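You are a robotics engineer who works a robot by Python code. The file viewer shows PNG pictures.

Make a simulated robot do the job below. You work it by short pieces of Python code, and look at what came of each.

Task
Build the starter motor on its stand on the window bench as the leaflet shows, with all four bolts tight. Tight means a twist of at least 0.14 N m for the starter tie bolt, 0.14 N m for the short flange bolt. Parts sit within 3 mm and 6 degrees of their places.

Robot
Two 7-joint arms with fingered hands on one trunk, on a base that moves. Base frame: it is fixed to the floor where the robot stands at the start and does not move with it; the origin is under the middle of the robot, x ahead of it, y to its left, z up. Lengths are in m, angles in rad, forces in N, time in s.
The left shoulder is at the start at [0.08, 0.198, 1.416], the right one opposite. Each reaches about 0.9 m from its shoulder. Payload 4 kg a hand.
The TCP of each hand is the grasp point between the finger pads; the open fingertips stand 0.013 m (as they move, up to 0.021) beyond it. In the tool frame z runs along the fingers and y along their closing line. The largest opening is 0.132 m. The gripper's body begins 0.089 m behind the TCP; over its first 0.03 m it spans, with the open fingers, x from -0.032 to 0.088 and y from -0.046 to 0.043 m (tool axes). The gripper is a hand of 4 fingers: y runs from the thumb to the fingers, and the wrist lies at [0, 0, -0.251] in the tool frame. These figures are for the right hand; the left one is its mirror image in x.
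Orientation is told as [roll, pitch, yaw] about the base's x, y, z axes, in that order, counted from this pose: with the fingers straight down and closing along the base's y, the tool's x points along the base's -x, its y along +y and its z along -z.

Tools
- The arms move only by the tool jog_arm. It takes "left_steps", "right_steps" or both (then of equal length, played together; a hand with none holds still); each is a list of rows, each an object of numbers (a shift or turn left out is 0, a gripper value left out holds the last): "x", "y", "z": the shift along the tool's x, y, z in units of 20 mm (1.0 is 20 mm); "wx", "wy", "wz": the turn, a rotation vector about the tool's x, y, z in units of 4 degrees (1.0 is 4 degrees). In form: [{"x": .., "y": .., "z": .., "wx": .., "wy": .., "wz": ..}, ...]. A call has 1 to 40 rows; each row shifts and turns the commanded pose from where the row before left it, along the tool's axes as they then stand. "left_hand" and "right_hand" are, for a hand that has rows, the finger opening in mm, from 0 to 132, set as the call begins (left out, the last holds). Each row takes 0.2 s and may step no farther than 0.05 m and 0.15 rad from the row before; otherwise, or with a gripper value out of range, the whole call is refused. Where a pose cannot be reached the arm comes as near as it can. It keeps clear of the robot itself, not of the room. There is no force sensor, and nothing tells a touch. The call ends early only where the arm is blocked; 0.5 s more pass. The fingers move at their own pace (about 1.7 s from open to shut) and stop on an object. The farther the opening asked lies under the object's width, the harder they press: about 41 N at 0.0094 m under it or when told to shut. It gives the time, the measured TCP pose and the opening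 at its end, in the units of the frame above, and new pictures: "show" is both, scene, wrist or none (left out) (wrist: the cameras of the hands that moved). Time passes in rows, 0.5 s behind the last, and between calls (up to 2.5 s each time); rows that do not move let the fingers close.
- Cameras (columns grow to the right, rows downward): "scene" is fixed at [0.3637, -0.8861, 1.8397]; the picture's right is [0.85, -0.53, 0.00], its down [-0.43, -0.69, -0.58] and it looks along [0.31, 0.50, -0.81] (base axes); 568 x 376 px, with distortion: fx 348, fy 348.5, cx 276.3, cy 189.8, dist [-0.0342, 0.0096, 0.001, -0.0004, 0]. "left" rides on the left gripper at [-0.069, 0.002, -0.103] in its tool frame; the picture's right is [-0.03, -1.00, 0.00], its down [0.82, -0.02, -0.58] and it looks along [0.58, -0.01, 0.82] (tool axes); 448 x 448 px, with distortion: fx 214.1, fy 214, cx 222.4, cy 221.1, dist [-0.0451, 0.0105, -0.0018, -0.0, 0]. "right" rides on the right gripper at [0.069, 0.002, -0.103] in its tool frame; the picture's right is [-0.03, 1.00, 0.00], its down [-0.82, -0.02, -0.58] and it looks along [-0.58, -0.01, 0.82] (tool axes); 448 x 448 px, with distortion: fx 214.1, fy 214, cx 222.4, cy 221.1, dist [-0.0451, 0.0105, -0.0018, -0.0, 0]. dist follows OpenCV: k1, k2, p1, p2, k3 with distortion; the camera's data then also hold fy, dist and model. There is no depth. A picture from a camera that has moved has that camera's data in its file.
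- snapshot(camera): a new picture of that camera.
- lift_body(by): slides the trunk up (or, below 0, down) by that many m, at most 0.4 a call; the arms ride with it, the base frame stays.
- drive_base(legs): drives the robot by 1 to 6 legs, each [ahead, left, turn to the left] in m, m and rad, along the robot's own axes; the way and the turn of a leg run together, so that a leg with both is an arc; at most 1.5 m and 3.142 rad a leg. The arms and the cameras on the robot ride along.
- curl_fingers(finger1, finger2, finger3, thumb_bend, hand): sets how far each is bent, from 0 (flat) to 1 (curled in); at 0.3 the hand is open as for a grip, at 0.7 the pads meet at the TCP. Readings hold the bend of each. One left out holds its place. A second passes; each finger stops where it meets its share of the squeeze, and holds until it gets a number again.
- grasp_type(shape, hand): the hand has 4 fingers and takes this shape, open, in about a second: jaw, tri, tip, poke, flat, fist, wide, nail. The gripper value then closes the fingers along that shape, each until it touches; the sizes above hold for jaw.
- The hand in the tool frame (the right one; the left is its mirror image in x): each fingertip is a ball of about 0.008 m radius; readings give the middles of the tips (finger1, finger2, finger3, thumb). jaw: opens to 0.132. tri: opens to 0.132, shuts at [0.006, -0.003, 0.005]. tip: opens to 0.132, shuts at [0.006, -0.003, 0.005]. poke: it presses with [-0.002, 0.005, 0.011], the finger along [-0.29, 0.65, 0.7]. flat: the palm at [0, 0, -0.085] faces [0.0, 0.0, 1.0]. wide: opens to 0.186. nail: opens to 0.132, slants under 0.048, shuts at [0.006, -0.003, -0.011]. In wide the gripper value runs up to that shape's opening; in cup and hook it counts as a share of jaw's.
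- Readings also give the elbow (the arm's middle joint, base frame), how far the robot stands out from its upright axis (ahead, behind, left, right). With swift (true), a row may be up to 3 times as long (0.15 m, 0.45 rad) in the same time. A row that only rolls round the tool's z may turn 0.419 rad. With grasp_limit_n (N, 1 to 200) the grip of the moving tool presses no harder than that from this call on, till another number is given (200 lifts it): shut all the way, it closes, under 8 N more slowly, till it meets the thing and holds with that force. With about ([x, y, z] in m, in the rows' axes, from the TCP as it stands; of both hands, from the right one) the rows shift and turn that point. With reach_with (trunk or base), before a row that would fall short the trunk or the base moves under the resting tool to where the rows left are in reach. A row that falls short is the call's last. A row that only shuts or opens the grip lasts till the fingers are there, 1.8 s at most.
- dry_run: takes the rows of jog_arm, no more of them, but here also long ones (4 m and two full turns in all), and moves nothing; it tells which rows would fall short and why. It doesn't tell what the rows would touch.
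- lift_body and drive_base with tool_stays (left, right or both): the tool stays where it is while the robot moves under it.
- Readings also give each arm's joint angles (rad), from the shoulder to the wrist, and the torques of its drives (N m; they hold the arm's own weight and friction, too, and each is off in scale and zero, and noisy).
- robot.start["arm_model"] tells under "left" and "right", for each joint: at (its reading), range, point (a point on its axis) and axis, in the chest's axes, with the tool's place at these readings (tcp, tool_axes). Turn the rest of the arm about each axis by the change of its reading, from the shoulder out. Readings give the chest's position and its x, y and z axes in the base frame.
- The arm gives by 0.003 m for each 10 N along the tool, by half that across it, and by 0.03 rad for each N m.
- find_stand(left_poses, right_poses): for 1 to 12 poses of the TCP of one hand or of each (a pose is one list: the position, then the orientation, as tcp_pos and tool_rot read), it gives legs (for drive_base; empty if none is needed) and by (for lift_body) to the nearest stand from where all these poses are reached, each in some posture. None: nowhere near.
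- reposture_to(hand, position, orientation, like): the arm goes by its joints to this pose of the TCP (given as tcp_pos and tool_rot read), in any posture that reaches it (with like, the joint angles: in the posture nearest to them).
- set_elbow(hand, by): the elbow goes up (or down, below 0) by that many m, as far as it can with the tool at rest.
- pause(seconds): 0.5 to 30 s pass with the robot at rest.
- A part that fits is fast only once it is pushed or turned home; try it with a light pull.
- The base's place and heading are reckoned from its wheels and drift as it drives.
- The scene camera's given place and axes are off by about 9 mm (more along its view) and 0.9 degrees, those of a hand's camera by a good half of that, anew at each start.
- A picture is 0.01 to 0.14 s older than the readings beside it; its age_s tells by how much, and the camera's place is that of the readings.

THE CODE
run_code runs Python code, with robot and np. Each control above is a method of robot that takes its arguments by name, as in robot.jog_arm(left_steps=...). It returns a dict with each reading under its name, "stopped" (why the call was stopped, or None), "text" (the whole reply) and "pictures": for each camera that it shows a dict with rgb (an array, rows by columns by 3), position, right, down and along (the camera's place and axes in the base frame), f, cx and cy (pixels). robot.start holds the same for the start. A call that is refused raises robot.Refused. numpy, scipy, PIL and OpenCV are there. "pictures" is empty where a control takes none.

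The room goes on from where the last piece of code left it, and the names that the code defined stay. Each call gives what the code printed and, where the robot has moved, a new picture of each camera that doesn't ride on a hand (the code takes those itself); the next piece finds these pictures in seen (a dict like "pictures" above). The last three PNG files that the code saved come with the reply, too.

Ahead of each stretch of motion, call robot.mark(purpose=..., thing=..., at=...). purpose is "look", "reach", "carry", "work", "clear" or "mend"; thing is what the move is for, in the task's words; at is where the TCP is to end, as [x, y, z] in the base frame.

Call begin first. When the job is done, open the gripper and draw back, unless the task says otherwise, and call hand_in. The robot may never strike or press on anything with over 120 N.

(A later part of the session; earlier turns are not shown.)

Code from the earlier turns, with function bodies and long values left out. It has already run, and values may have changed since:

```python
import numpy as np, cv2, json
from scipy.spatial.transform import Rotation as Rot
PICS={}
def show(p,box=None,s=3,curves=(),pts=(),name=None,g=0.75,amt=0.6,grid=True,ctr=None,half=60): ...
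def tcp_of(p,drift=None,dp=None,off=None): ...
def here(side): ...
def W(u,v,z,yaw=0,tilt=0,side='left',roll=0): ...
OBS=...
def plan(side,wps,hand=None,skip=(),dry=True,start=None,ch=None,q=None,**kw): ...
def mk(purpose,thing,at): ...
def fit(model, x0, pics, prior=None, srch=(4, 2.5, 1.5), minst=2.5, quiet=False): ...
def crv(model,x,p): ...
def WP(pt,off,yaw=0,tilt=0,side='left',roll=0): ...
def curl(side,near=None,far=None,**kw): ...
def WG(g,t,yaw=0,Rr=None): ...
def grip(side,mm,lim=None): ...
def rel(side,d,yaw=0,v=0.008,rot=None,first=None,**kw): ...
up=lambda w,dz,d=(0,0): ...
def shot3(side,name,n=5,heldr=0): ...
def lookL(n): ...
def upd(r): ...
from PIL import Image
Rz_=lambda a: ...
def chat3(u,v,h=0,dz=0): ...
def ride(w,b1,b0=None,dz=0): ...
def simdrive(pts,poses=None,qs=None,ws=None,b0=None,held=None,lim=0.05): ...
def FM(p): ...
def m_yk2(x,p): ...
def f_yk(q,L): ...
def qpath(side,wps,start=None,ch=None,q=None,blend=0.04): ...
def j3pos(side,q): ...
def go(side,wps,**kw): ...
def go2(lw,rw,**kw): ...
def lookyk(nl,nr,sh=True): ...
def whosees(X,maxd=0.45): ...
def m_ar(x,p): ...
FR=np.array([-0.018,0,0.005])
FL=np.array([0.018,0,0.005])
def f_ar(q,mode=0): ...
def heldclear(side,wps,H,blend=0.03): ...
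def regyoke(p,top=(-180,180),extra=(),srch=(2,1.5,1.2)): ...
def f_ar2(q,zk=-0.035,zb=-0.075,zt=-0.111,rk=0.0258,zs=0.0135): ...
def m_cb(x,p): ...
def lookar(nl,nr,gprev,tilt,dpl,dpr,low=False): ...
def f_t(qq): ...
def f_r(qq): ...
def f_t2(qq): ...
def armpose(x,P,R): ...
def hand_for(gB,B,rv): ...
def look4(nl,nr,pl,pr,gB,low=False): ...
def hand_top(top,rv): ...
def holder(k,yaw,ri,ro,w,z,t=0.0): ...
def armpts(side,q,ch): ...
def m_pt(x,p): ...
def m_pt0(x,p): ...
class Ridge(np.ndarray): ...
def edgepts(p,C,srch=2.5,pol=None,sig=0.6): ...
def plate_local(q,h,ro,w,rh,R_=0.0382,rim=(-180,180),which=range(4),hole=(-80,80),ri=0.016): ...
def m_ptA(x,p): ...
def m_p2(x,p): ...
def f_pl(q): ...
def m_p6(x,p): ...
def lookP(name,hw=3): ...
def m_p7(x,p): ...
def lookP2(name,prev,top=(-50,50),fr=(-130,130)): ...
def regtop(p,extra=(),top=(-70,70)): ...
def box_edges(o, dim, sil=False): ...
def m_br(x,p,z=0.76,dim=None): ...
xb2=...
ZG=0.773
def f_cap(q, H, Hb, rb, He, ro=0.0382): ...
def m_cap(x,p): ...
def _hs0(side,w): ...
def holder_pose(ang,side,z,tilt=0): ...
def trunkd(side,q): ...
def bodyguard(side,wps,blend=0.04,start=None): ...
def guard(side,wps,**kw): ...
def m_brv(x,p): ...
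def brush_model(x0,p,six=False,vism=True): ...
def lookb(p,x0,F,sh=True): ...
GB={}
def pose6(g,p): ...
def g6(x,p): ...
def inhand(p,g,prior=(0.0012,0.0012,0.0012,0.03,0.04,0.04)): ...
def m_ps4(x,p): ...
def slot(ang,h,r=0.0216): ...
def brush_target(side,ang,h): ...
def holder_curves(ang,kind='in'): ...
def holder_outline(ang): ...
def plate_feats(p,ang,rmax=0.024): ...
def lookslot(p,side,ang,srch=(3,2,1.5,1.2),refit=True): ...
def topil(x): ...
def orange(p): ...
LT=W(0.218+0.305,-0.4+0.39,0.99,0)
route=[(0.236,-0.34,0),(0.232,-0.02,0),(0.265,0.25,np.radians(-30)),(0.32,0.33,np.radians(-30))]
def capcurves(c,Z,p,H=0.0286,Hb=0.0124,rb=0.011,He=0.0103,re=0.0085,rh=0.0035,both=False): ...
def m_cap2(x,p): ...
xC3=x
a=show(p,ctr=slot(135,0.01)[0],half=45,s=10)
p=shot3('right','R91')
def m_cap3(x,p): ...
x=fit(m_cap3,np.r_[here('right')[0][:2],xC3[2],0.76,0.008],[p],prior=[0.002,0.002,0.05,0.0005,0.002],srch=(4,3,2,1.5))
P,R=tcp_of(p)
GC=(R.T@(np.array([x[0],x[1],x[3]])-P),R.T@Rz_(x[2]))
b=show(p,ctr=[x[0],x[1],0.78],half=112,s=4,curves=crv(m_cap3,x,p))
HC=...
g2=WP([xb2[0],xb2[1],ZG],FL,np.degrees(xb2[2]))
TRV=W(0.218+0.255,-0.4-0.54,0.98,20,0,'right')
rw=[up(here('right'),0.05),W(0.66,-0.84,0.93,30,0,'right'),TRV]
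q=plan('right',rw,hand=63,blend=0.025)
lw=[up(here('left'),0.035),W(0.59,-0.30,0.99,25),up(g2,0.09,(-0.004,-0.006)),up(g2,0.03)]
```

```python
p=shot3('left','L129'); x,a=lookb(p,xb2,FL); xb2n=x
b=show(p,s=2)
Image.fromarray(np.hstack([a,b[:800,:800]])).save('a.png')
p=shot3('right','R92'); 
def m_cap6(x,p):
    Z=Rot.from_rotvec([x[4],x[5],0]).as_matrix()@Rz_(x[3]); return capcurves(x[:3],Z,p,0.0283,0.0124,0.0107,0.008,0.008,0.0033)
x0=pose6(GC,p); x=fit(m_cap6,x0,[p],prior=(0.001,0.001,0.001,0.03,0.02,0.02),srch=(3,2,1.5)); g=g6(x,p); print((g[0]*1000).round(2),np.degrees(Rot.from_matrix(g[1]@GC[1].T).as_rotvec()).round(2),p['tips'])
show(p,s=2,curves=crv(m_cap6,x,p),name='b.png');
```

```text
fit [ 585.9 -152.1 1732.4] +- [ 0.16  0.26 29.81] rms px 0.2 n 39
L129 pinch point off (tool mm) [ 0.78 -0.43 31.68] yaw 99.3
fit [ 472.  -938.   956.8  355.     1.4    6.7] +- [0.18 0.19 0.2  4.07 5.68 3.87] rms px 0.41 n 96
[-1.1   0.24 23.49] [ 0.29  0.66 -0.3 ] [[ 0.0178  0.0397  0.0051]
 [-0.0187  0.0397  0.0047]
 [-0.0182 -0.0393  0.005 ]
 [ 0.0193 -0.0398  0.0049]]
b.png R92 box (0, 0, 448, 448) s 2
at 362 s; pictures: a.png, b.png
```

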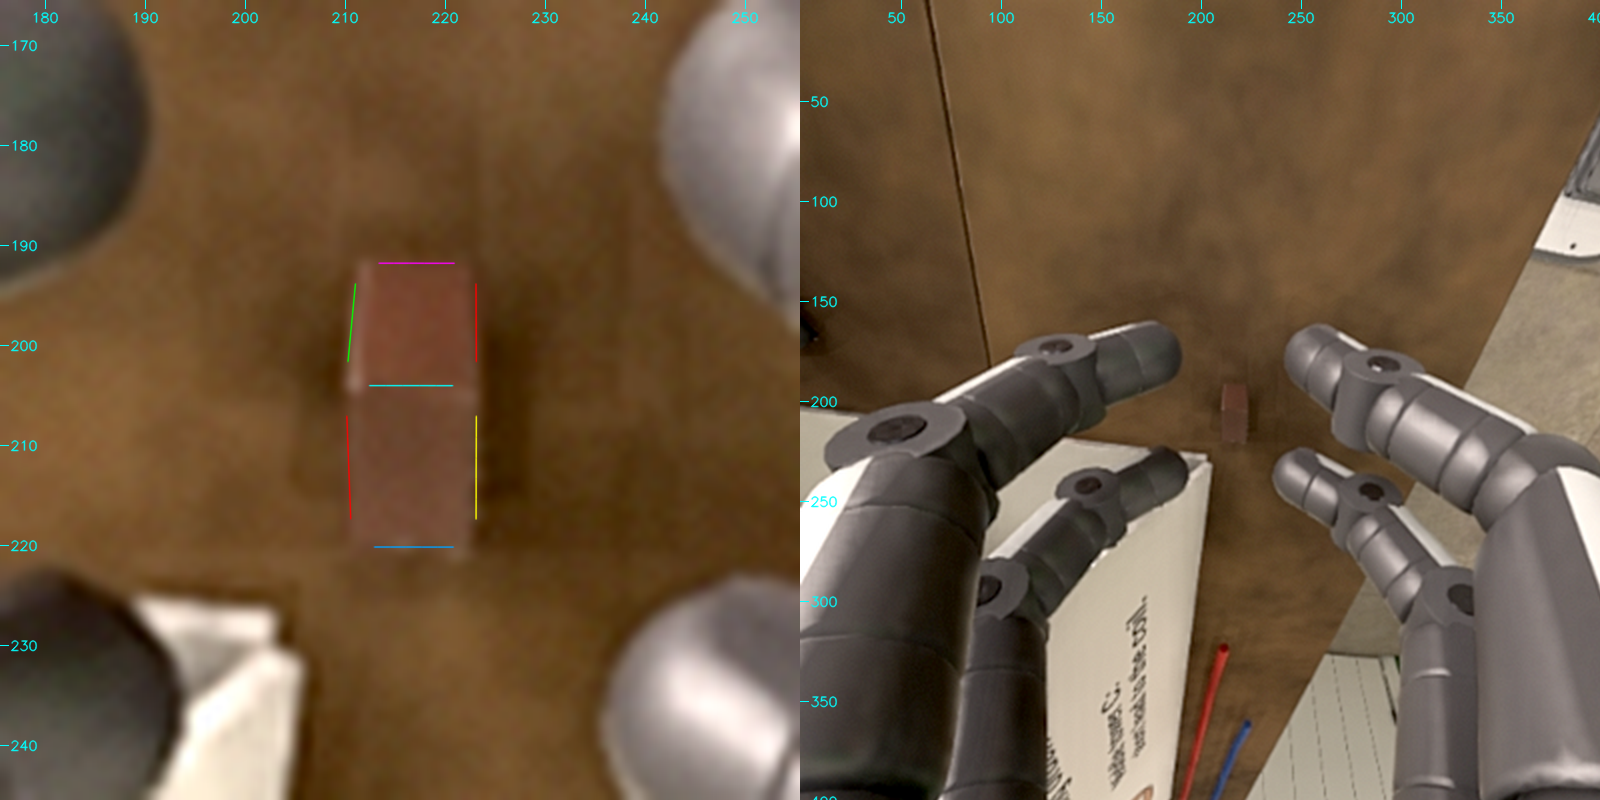

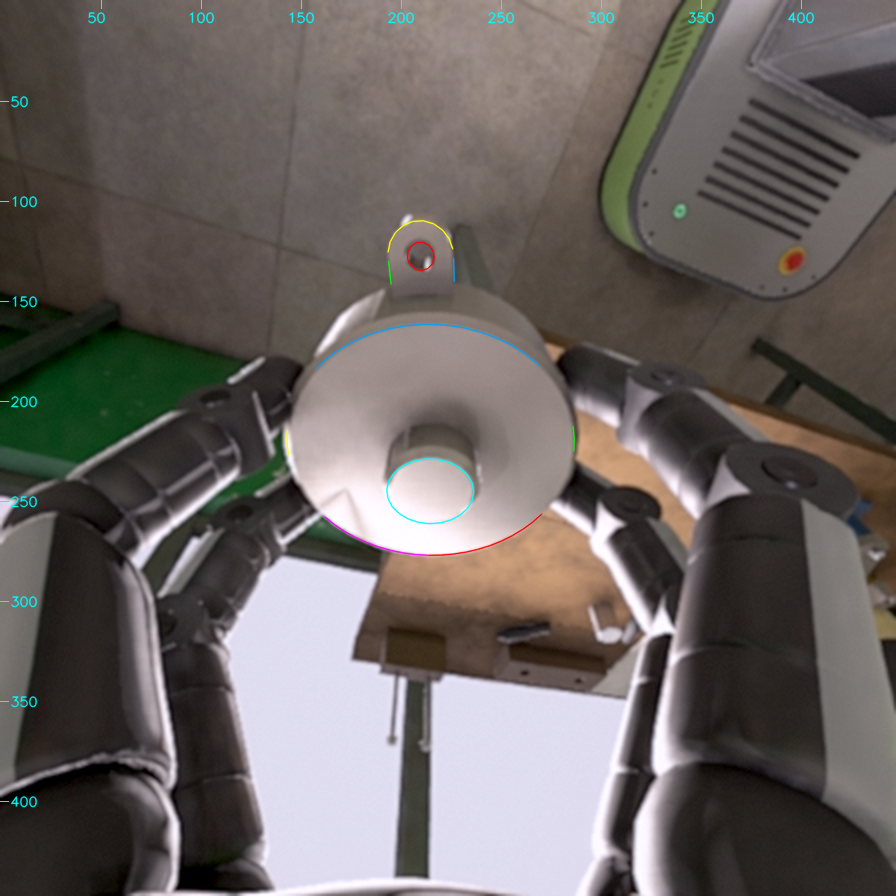

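```python
g2=WP([xb2n[0],xb2n[1],ZG],FL,98.5)
plan('left',[g2],hand=24)
r=go('left',[g2],v=0.012)
```

```text
left 3 rows; every row is in reach | close: {('hand', 'card'): (0.006, 3), ('hand', 'bench'): (0.005, 3)} of 4 | ik 0.0001 [ 0.12 -0.22  0.16  1.55  2.58  1.79  2.61]
left 5 rows; at [ 0.5903 -0.1714  0.7774] err mm [ 1.8 -1.5 -0.6] deg [-0.07  0.1  -0.25] grip 0.0237 q [0.124, -0.216, 0.157, 1.543, 2.583, 1.791, 2.609] t 363.5
at 363 s; pictures: scene
```

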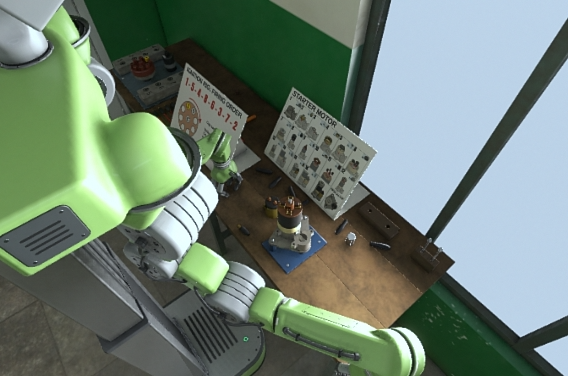

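```python
p=shot3('left','L130'); x,a=lookb(p,xb2n,FL); xb2m=x
b=show(p,s=2)
Image.fromarray(np.hstack([a,b[:800,:800]])).save('a.png')
```

```text
fit [ 587.5 -153.3 1699.9] +- [ 0.12  0.18 21.93] rms px 0.23 n 42
L130 pinch point off (tool mm) [ 0.37 -0.21 -0.64] yaw 97.4
at 363 s; pictures: a.png
```

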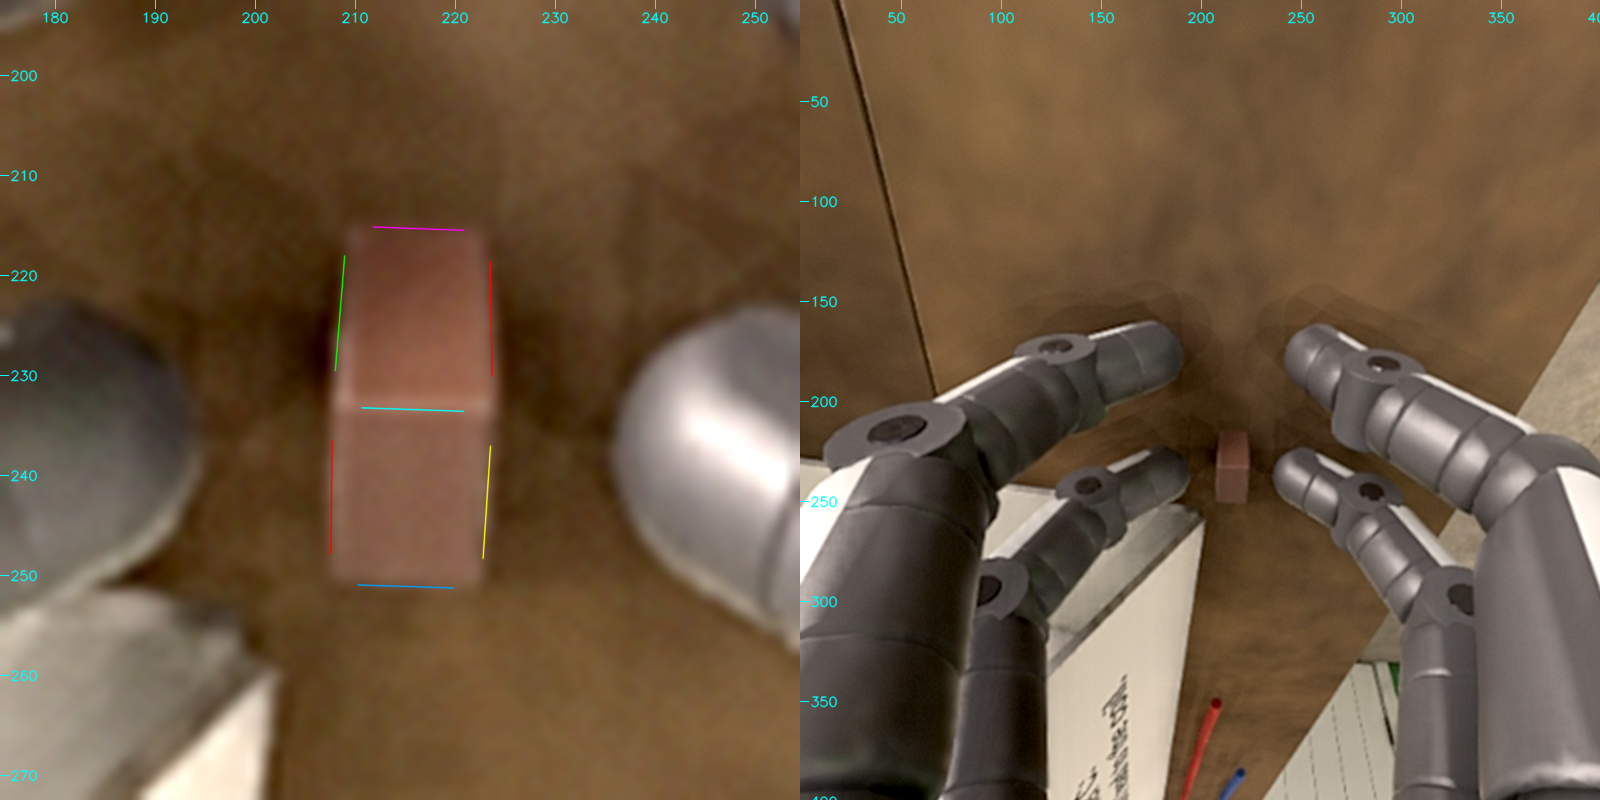

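```python
r=upd(robot.jog_arm(left_steps=[{'z':0.}],left_hand=16.,grasp_limit_n=10))
r=curl('left',far=0.76)
```

```text
left tips [[-0.0181, 0.0148, 0.0047], [0.0183, 0.0108, 0.0029], [0.0175, -0.0109, 0.0042], [-0.0181, -0.0165, 0.0052]] bend [0.66, 0.69, 0.69, 0.65] shape fingers grip 0.0162 t 365.9
at 366 s; pictures: scene
```

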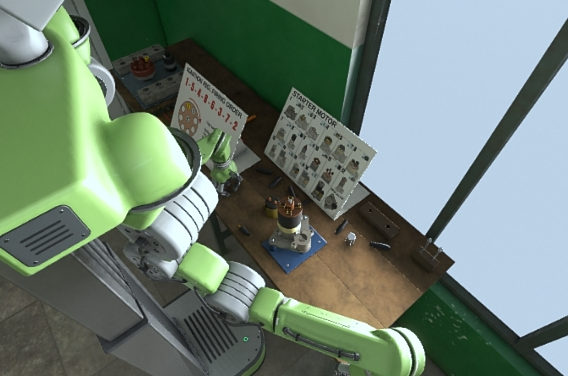

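```python
p=shot3('left','L131'); P,R=tcp_of(p)
g0=(R.T@(np.array([xb2m[0],xb2m[1],0.76])-P),R.T@Rz_(xb2m[2]))
GB['left'],a=inhand(p,g0); Image.fromarray(a).save('a.png')
tl=brush_target('left',225,0.0145); print(tl)
lw=[up(here('left'),0.06,(-0.004,-0.006)),W(0.575,-0.32,0.98,70),up(tl,0.016,(-0.035,0.012)),up(tl,0.010),tl]
print(guard('left',lw)); plan('left',lw,hand=16,blend=0.02)
HB=np.array([np.r_[GB['left'][0]+GB['left'][1]@np.array([0,0,z]),0.008] for z in (0.008,0.012)]); heldclear('left',lw,HB,blend=0.02)
```

```text
fit [ 587.8 -153.   760.7 1710.     1.8  -32.1] +- [ 0.33  0.68  0.76 23.97 18.39 19.48] rms px 0.25 n 40
L131 bottom in tool [18.64  0.27 16.61] rot change (tool, deg) [-1.8 -0.2 -0.6] [[0.0183, 0.0108, 0.0029], [0.0175, -0.0109, 0.0042]]
(array([ 0.6147, -0.504 ,  0.9946]), array([[ 0.7058,  0.708 , -0.0229],
       [ 0.7084, -0.7053,  0.0253],
       [ 0.0018, -0.034 , -0.9994]]))
0.115
left 14 rows; every row is in reach | close: {('hand', 'card'): (0.009, 0), ('hand', 'bench'): (0.014, 0), ('hand', 'motor'): (0.009, 47), ('hand', 'comm'): (0.005, 46)} of 48 | ik 0.0002 [-0.76  0.06  0.68  1.25  1.98  2.71  1.97]
held clear {'card': (0.022, 0), 'bench': (0.006, 0), 'motor': (0.006, 94), 'comm': (-0.001, 93)}
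at 366 s; pictures: scene, a.png
```

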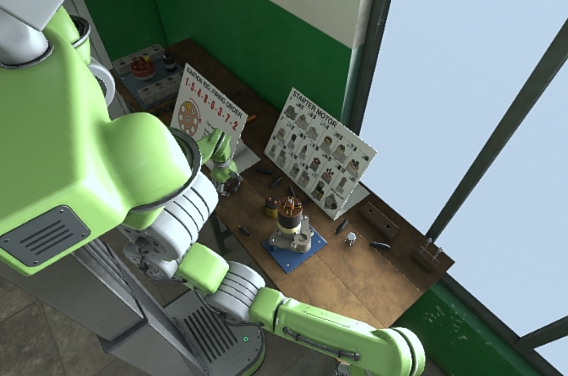

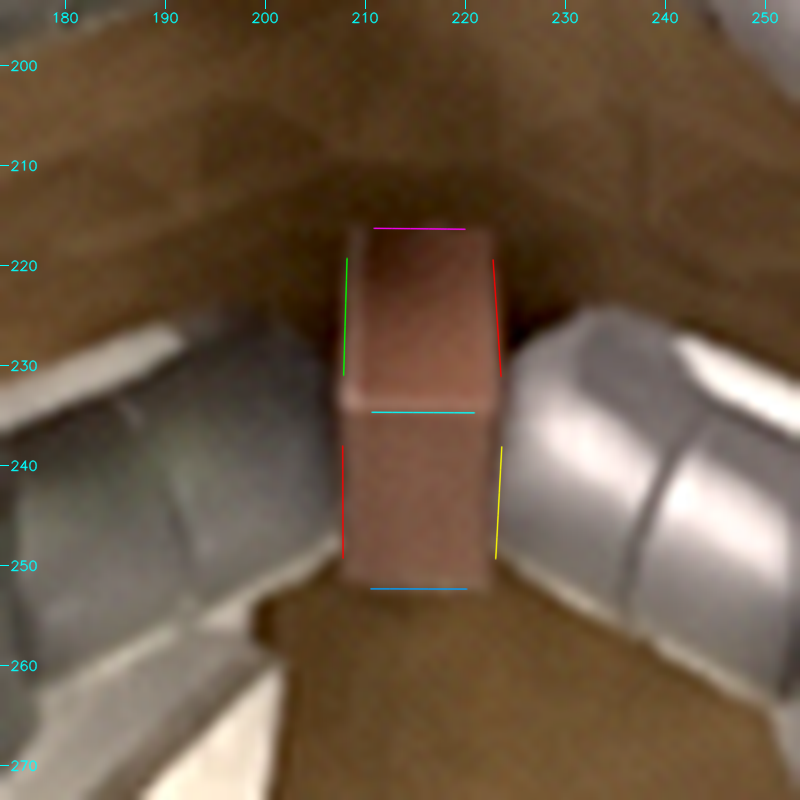

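```python
c,yw=slot(225,0.015,0.0226); tl=WG(GB['left'],c,yaw=yw)
lw=[up(here('left'),0.06,(-0.004,-0.006)),W(0.575,-0.32,0.98,70),up(tl,0.016,(-0.035,0.008)),up(tl,0.010,(-0.002,-0.002)),tl]
mk('carry','carbon brush',tl[0])
r=go('left',lw,blend=0.02,v=0.035,ramp=3.0)
```

```text
left 17 rows; at [ 0.6112 -0.505   0.9946] err mm [-2.8 -0.3 -0.4] deg [-0.03 -0.08 -0.13] grip 0.0163 q [-0.763, -0.066, 0.915, 1.052, 2.149, 2.506, 2.131] t 369.8
at 370 s; pictures: scene
```

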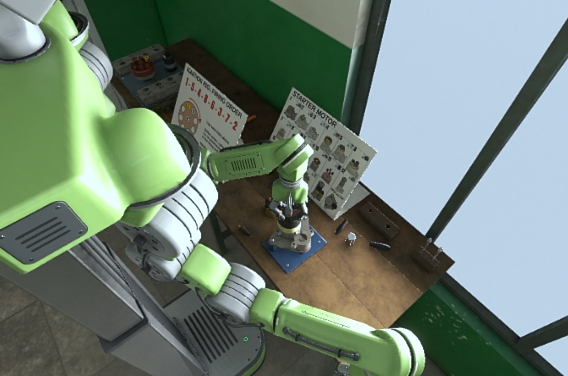

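```python
p=shot3('left','L132'); l,Z=lookslot(p,'left',225)
```

```text
reg L132 [ 1.3  1.3 -0.1 -0.  -0.   0. ] rms px 0.39 51
brush foot: radial 23.03  side -1.29  height 14.54 | by grip [22.92 -1.52 14.48] | yaw -0.2 tilt [-0.4  0.8] [0.29, 14.02, 13.02, 4.49, 0.09, -0.15, 0.11]
at 370 s; pictures: a.png
```

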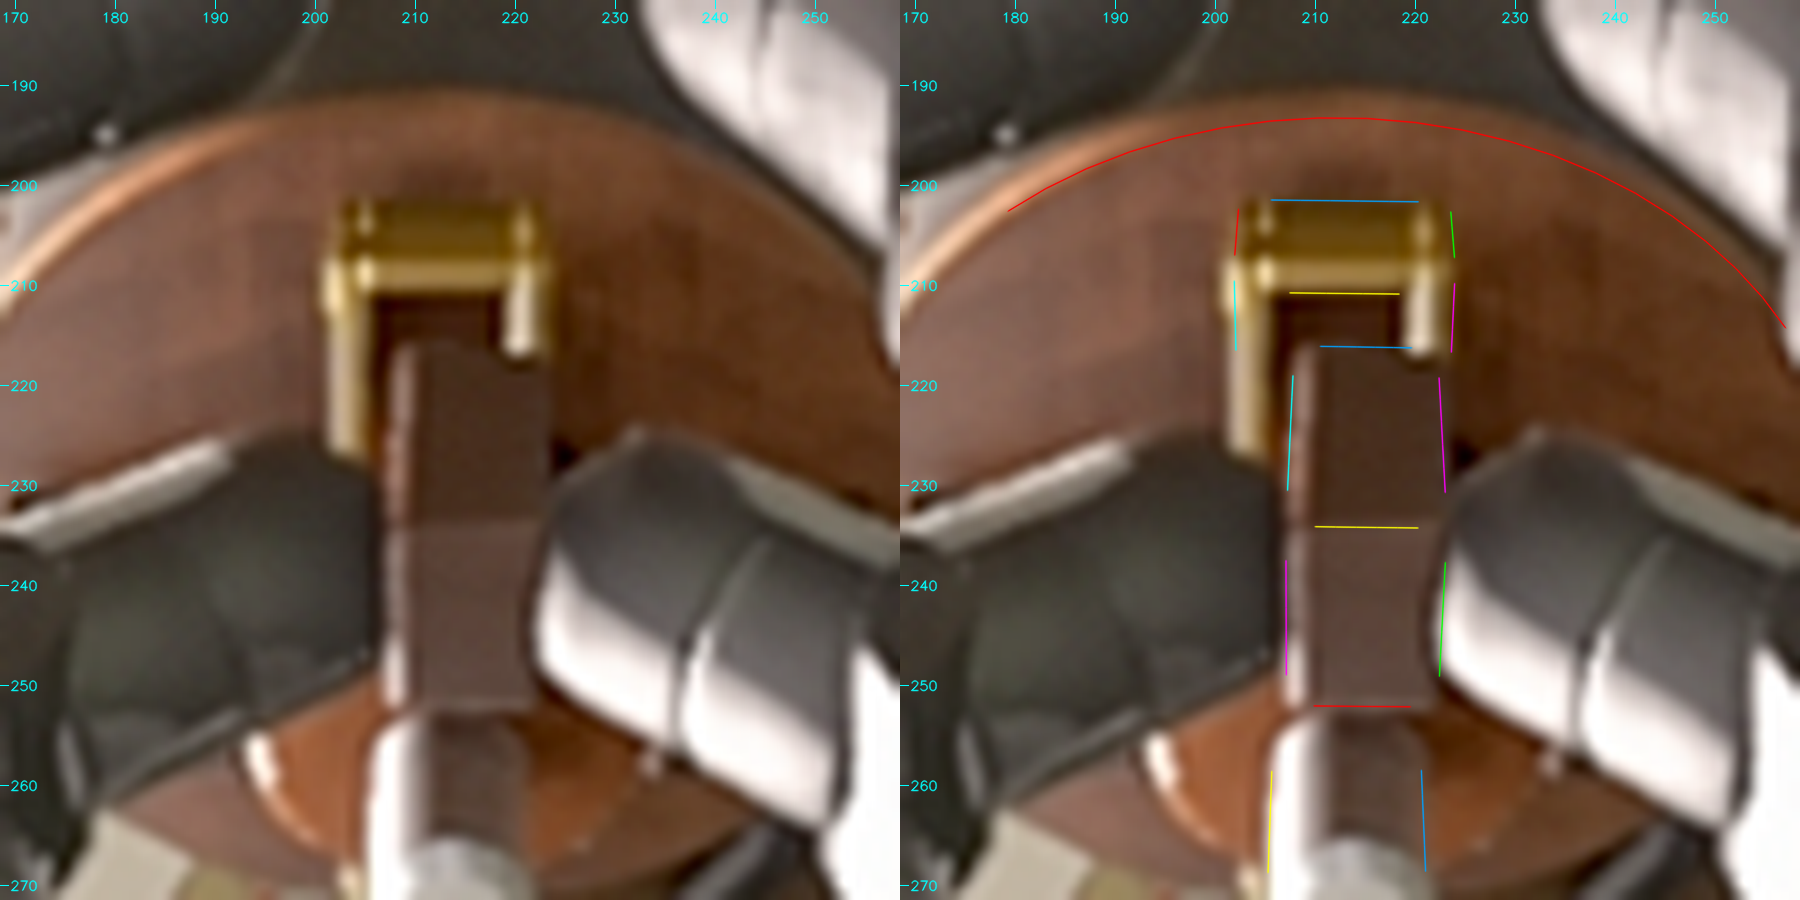

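```python
r=rel('left', Z@np.array([-0.0012,0.0011,-0.004]))
```

```text
left 3 rows; at [ 0.6142 -0.5045  0.9909] err mm [-0.1 -0.8  0.3] deg [0.06 0.01 0.07] grip 0.0163 q [-0.757, -0.056, 0.895, 1.054, 2.161, 2.492, 2.14] t 371.6
at 372 s; pictures: scene
```

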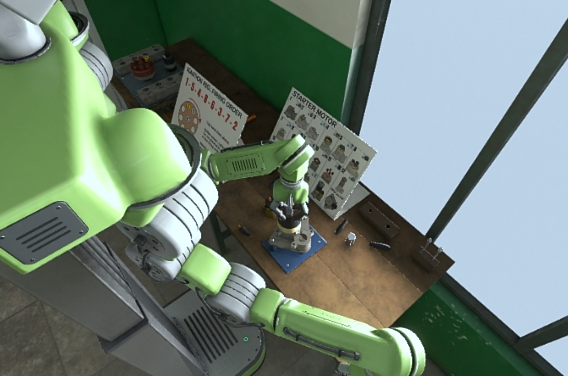

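```python
p=shot3('left','L133'); l,Z=lookslot(p,'left',225)
```

```text
reg L133 [ 1.2  1.  -0.1 -0.   0.   0. ] rms px 0.33 52
brush foot: radial 20.87  side 0.80  height 10.74 | by grip [20.76  0.4  10.7 ] | yaw 0.0 tilt [-0.   0.8] [-0.03, 14.68, 13.11, 4.54, 0.01, -0.04, 0.06]
at 372 s; pictures: a.png
```

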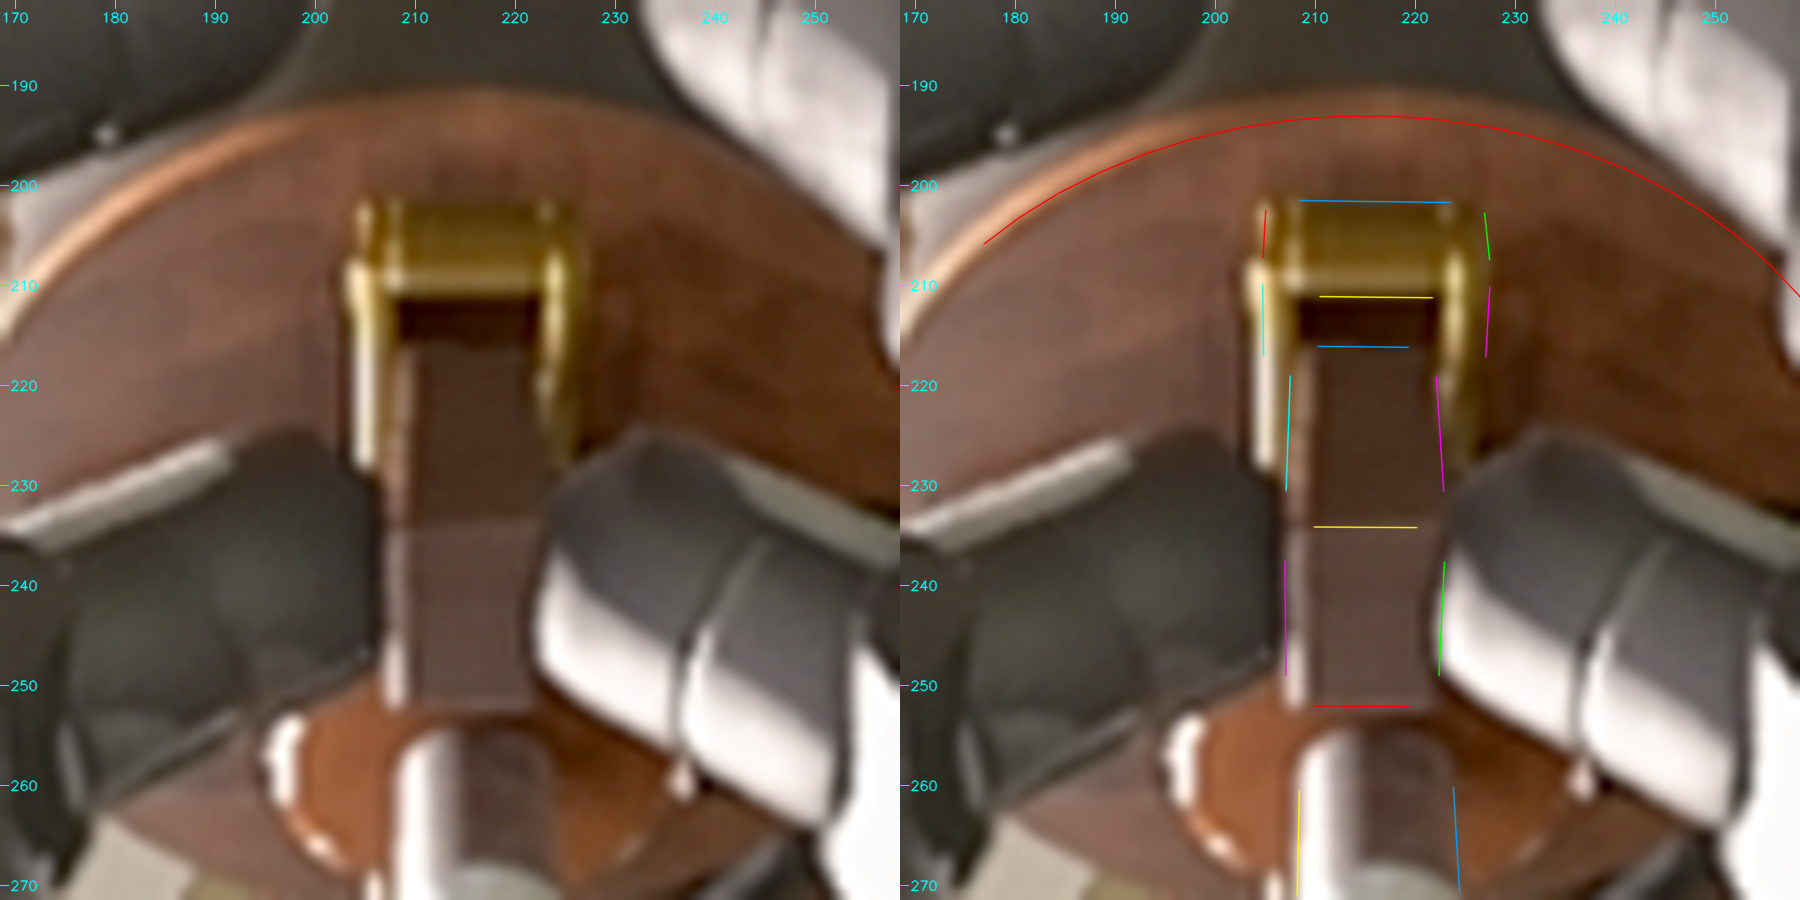

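```python
r=rel('left', Z@np.array([0.0001,-0.0002,-0.0078]),v=0.004)
```

```text
left 4 rows; at [ 0.6149 -0.5044  0.9826] err mm [-0.4 -0.8 -0.3] deg [0.06 0.05 0.02] grip 0.0163 q [-0.757, -0.044, 0.86, 1.061, 2.185, 2.461, 2.162] t 372.9
at 373 s; pictures: scene
```

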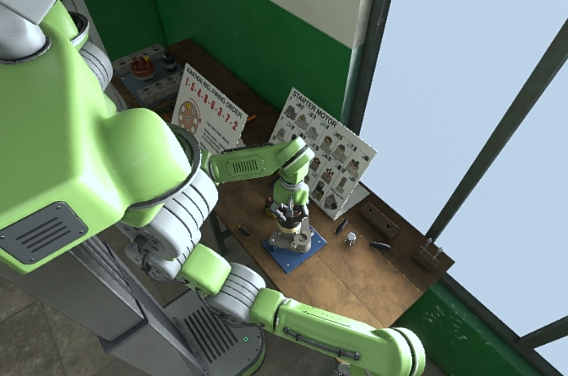

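```python
p=shot3('left','L134'); l,Z=lookslot(p,'left',225)
```

```text
reg L134 [ 1.5  0.5 -0.2  0.   0.1 -0. ] rms px 0.3 52
brush foot: radial 20.76  side 1.52  height 2.33 | by grip [20.37  1.3   2.43] | yaw -0.0 tilt [-0.4  0.6] [-0.12, 13.76, 13.22, 4.93, -0.1, 0.0, 0.06]
at 373 s; pictures: a.png
```

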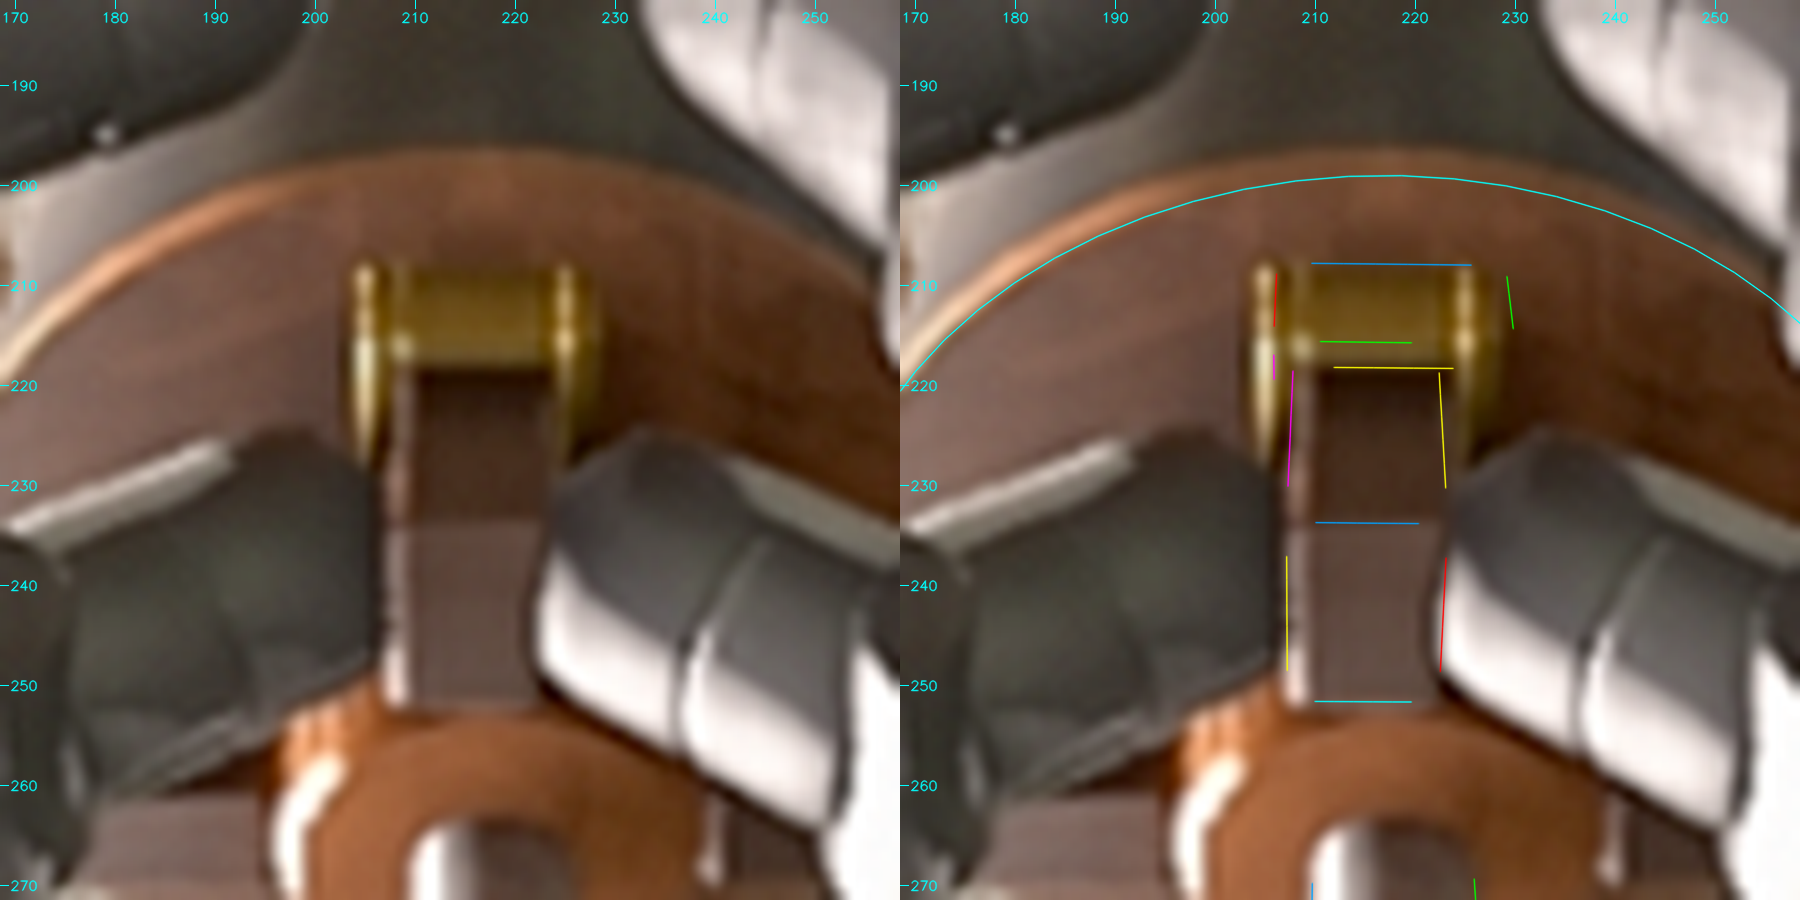

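```python
mk('clear','carbon brush',here('left')[0])
r=grip('left',23)
```

```text
left tips [[-0.0179, 0.0185, 0.0049], [0.0185, 0.0186, 0.0053], [0.018, -0.0192, 0.0041], [-0.0188, -0.0199, 0.0051]] bend [0.63, 0.64, 0.64, 0.63] grip 0.0225 t 374.2
at 374 s; pictures: scene
```

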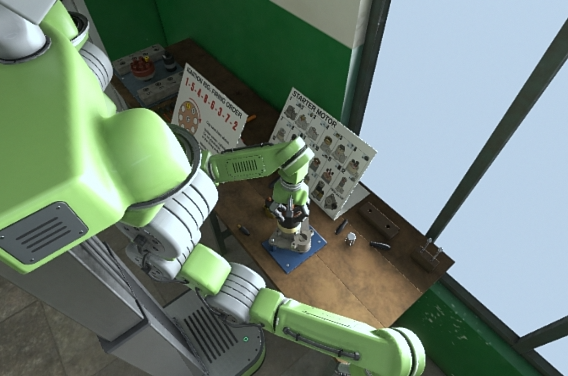

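```python
p=shot3('left','L135'); show(p,ctr=slot(225,0.01)[0],half=70,s=6,name='a.png')
# brush 4 from stored pictures
xb4=np.array([0.955,0.288,0.3])
ims=[]
for n in ('L80','L81','L83'):
    ims.append(show(PICS[n],ctr=[xb4[0],xb4[1],0.77],half=20,s=14,pts=[[xb4[0],xb4[1],0.76],[xb4[0],xb4[1],0.778]]))
Image.fromarray(np.hstack(ims)).save('b.png')
```

```text
a.png L135 box (146, 164, 286, 304) s 6
at 374 s; pictures: a.png, b.png
```

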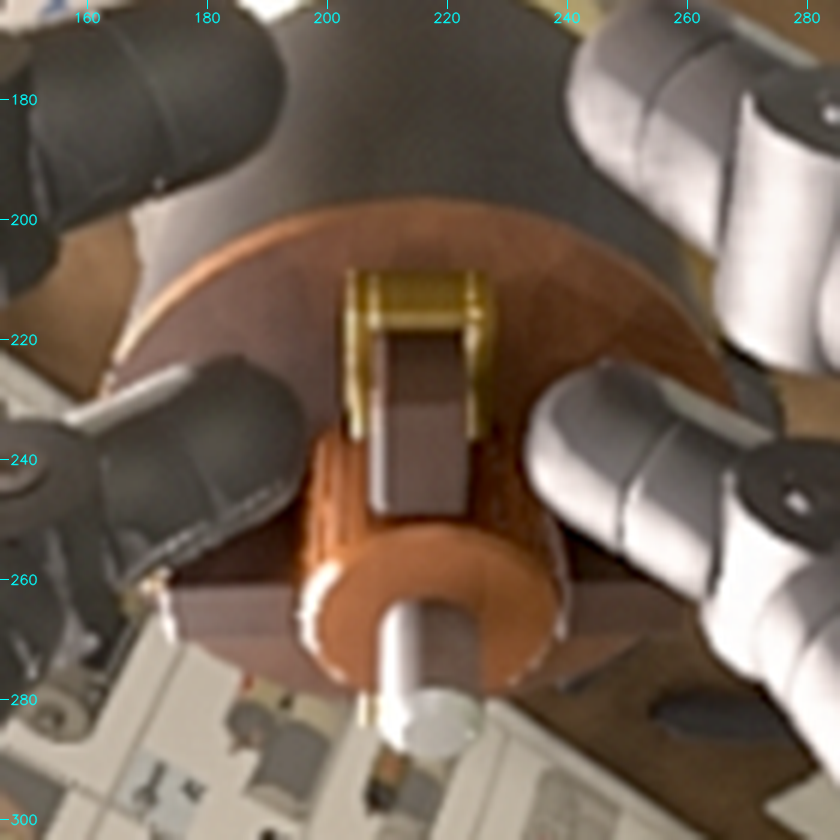

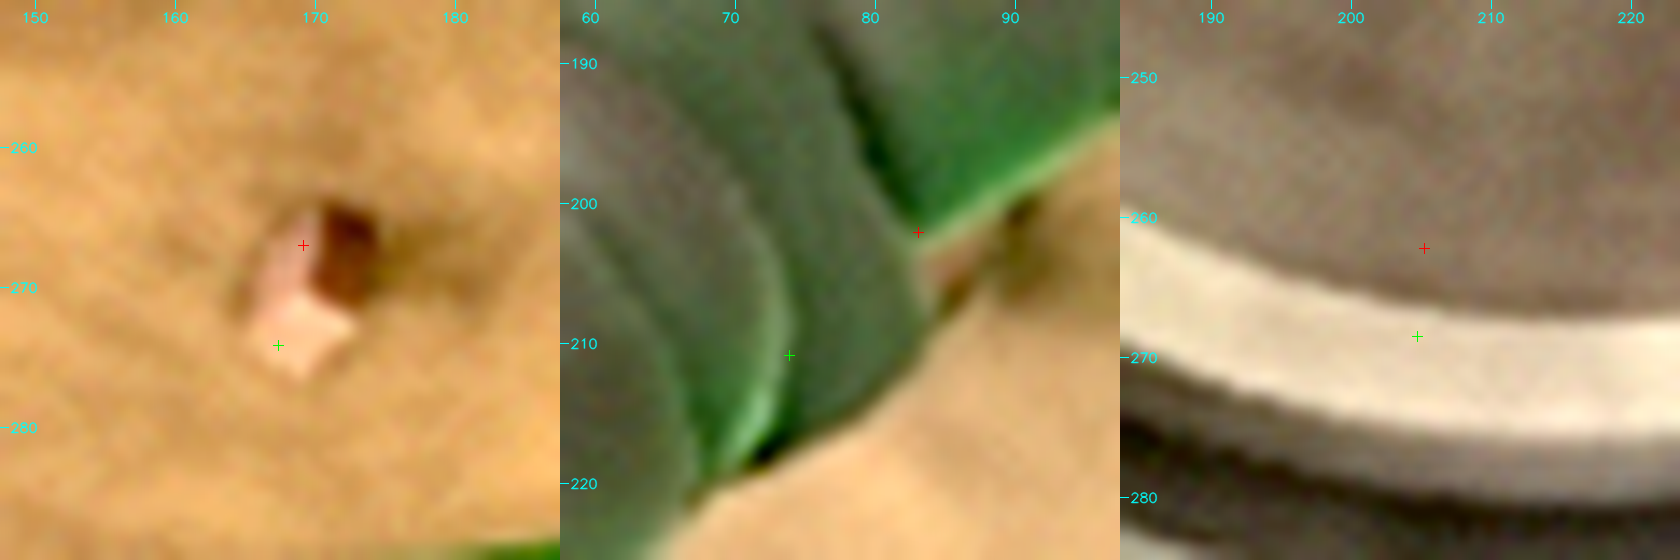

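```python
p=PICS['L80']; ims=[]; res=[]
for y0 in (-75,-45,15,45):
    x0=np.array([0.9545,0.2905,np.radians(y0)]); m=brush_model(x0,p,False,False)
    x=fit(m,x0,[p],prior=[0.003,0.003,0.4],srch=(2,1.5,1.2,1.0)); res.append(x)
    ims.append(show(p,ctr=[x[0],x[1],0.77],half=14,s=16,curves=crv(m,x,p)))
Image.fromarray(np.hstack(ims)).save('a.png'); print([np.degrees(x[2]).round(1) for x in res])
```

```text
fit [  953.6   292.6 -1086.3] +- [  0.49   0.4  106.18] rms px 0.29 n 46
fit [  953.5   292.4 -1010.7] +- [  0.47   0.41 100.04] rms px 0.3 n 47
fit [952.5 294.4 361.3] +- [  0.6    0.43 163.43] rms px 0.29 n 43
fit [951.6 293.7 809.2] +- [  0.52   0.47 127.09] rms px 0.26 n 43
[np.float64(-62.2), np.float64(-57.9), np.float64(20.7), np.float64(46.4)]
at 374 s; pictures: a.png
```

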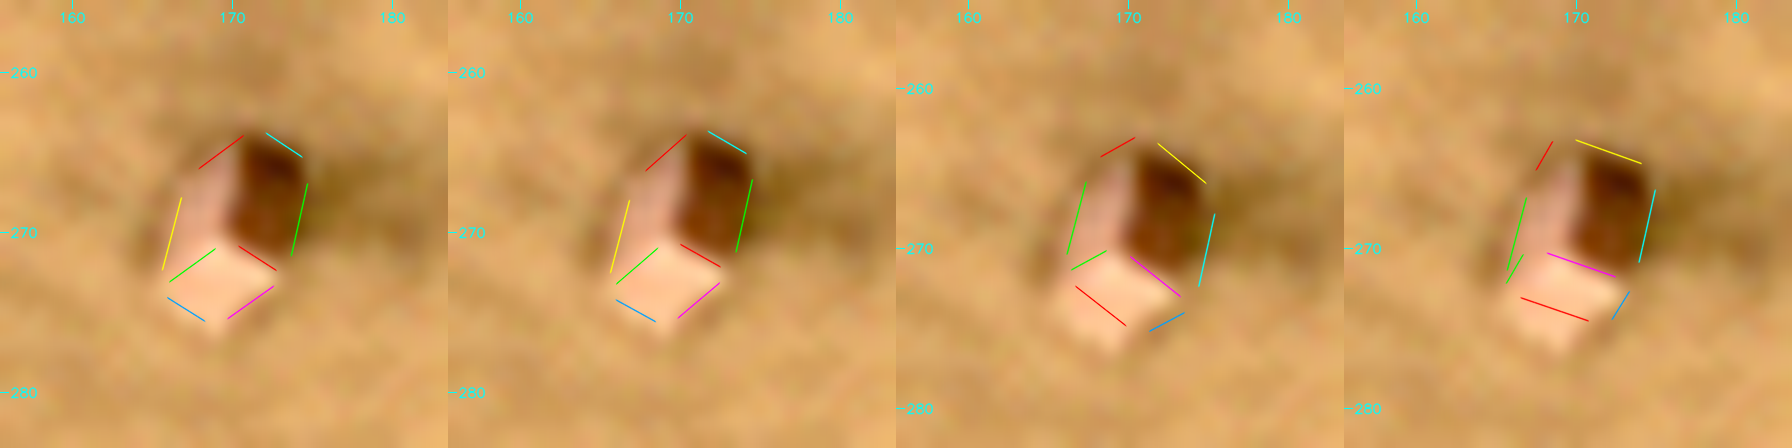

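```python
xb4=np.array([0.9535,0.2924,np.radians(-58)])
LT=W(0.218+0.305,-0.4+0.39,0.99,-28)
lw=[up(here('left'),0.035),W(0.60,-0.36,1.015,25),W(0.555,-0.18,0.995,-5),LT]
print(guard('left',lw)); ql=plan('left',lw,hand=23,blend=0.03)
B4=(0.335,0.32,np.radians(-30))
for rt in ([(0.222,0.0,0),B4],[(0.222,0.06,0),B4],[(0.222,0.10,np.radians(-5)),B4],[(0.228,-0.02,0),(0.265,0.25,np.radians(-30)),B4]):
    simdrive(rt,poses={'left':LT},qs={'left':ql},held={'right':HC},lim=0.08)
g4=WP([xb4[0],xb4[1],ZG],FL,-58); st=ride(LT,B4); print(st[0])
lw4=[up(g4,0.12,(-0.02,0.03)),up(g4,0.03),g4]
plan('left',lw4,hand=23,start=st,ch=chat3(*B4),q=ql); print(guard('left',lw4,start=st,ch=chat3(*B4),q=ql))
```

```text
0.018
left 16 rows; left hand would fall short: row 11 (row 11: the arm would meet the robot's body; short by 0.022 m and 0.052 rad; another posture of the arm reaches the last pose; with reach_with the robot looks for a place from which the rows are in reach) | close: {('hand', 'motor'): (0.007, 0), ('hand', 'comm'): (0.005, 3)} of 54 | ik 0.0002 [ 0.72 -0.94  1.56  1.14  2.36  2.2  -0.42]
drive clear: {(0.55, -0.02): (0.032, 25)} of 40
drive clear: {(0.55, -0.02): (0.033, 17), ('right', 'motor'): (0.075, 18)} of 40
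drive clear: {(0.55, -0.02): (0.034, 8)} of 40
drive clear: {(0.55, -0.02): (0.027, 19)} of 60
[0.7944 0.5053 0.99  ]
left 11 rows;  | close: {('hand', 'wall'): (0.024, 35), ('hand', 'bench'): (0.005, 35)} of 36 | ik 0.0003 [0.2  0.28 0.47 0.46 2.73 1.42 0.47]
0.044
at 374 s; pictures: scene
```

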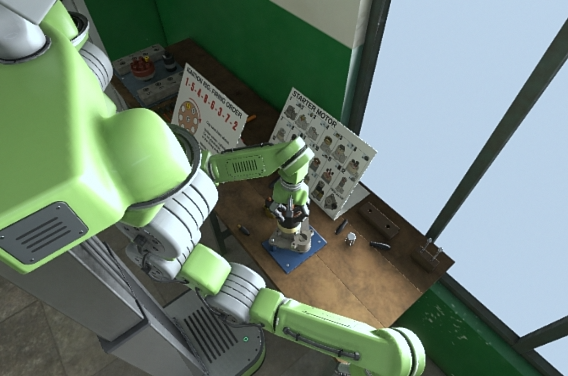

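```python
for (a,b,z) in [(0.40,0.36,1.0),(0.40,0.42,1.0),(0.43,0.36,1.03),(0.45,0.34,1.06),(0.38,0.46,0.99)]:
    LT=W(0.218+a,-0.4+b,z,-28)
    lw=[up(here('left'),0.035),W(0.645,-0.33,max(1.015,z),20),W(0.655,-0.18,max(z,1.0),-5),LT]
    print('---',a,b,z,guard('left',lw)); ql=plan('left',lw,hand=23,blend=0.03)
    for rt in ([(0.222,0.06,0),B4],):
        simdrive(rt,poses={'left':LT},qs={'left':ql},held={'right':HC},lim=0.08)
    st=ride(LT,B4); print(st[0])
    lw4=[up(g4,0.12,(-0.02,0.03)),up(g4,0.03),g4]
    plan('left',lw4,hand=23,start=st,ch=chat3(*B4),q=ql); print(guard('left',lw4,start=st,ch=chat3(*B4),q=ql))
```

```text
--- 0.4 0.36 1.0 0.063
left 15 rows; every row is in reach | close: {('hand', 'motor'): (0.007, 0), ('hand', 'comm'): (0.005, 3)} of 50 | ik 0.0002 [ 0.48 -0.62  1.51  0.91  2.33  2.25 -0.21]
drive clear: {('left', 'card'): (0.056, 13), (0.55, -0.02): (0.033, 17), ('right', 'motor'): (0.075, 18)} of 40
[0.8616 0.4317 1.    ]
left 9 rows;  | close: {('hand', 'wall'): (0.024, 27), ('hand', 'bench'): (0.005, 27)} of 28 | ik 0.0003 [0.2  0.28 0.47 0.45 2.73 1.42 0.47]
0.065
--- 0.4 0.42 1.0 0.069
left 16 rows; every row is in reach | close: {('hand', 'motor'): (0.007, 0), ('hand', 'comm'): (0.005, 3)} of 56 | ik 0.0002 [ 0.62 -0.47  1.47  0.78  2.35  2.23 -0.33]
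drive clear: {('left', 'card'): (0.056, 11), (0.55, -0.02): (0.033, 17), ('right', 'motor'): (0.075, 18), ('left', 'wall'): (0.072, 39)} of 40
[0.8917 0.4837 1.    ]
left 10 rows;  | close: {('hand', 'wall'): (0.024, 30), ('hand', 'bench'): (0.005, 30)} of 31 | ik 0.0003 [0.2  0.28 0.47 0.45 2.73 1.42 0.47]
0.087
--- 0.43 0.36 1.03 0.071
left 15 rows; every row is in reach | close: {('hand', 'motor'): (0.007, 0), ('hand', 'comm'): (0.006, 3)} of 50 | ik 0.0002 [ 0.44 -0.51  1.59  0.75  2.29  2.31 -0.21]
drive clear: {('left', 'card'): (0.045, 13), (0.55, -0.02): (0.033, 17), ('right', 'motor'): (0.075, 18), ('left', 'wall'): (0.076, 39)} of 40
[0.8876 0.4167 1.03  ]
left 10 rows;  | close: {('hand', 'wall'): (0.024, 28), ('hand', 'bench'): (0.005, 28)} of 29 | ik 0.0003 [0.2  0.28 0.49 0.43 2.74 1.41 0.47]
0.08
--- 0.45 0.34 1.06 0.074
left 15 rows; every row is in reach | close: {('hand', 'motor'): (0.007, 0), ('hand', 'comm'): (0.008, 2)} of 49 | ik 0.0002 [ 0.38 -0.46  1.65  0.68  2.23  2.4  -0.2 ]
drive clear: {('left', 'card'): (0.043, 14), (0.55, -0.02): (0.033, 17), ('right', 'motor'): (0.075, 18), ('left', 'wall'): (0.069, 39)} of 40
[0.8949 0.3894 1.06  ]
left 10 rows;  | close: {('hand', 'wall'): (0.024, 29), ('hand', 'bench'): (0.005, 29)} of 30 | ik 0.0003 [0.2  0.28 0.49 0.43 2.74 1.41 0.47]
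0.087
--- 0.38 0.46 0.99 0.067
left 18 rows; every row is in reach | close: {('hand', 'motor'): (0.007, 0), ('hand', 'comm'): (0.005, 3)} of 61 | ik 0.0002 [ 0.73 -0.41  1.43  0.74  2.37  2.19 -0.41]
drive clear: {('left', 'card'): (0.069, 9), (0.55, -0.02): (0.033, 17), ('right', 'motor'): (0.075, 18), ('left', 'wall'): (0.069, 39)} of 40
[0.8944 0.5283 0.99  ]
left 11 rows;  | close: {('hand', 'wall'): (0.024, 33), ('hand', 'bench'): (0.005, 33)} of 34 | ik 0.0003 [0.2  0.28 0.47 0.45 2.73 1.42 0.47]
0.095
at 374 s; pictures: scene
```

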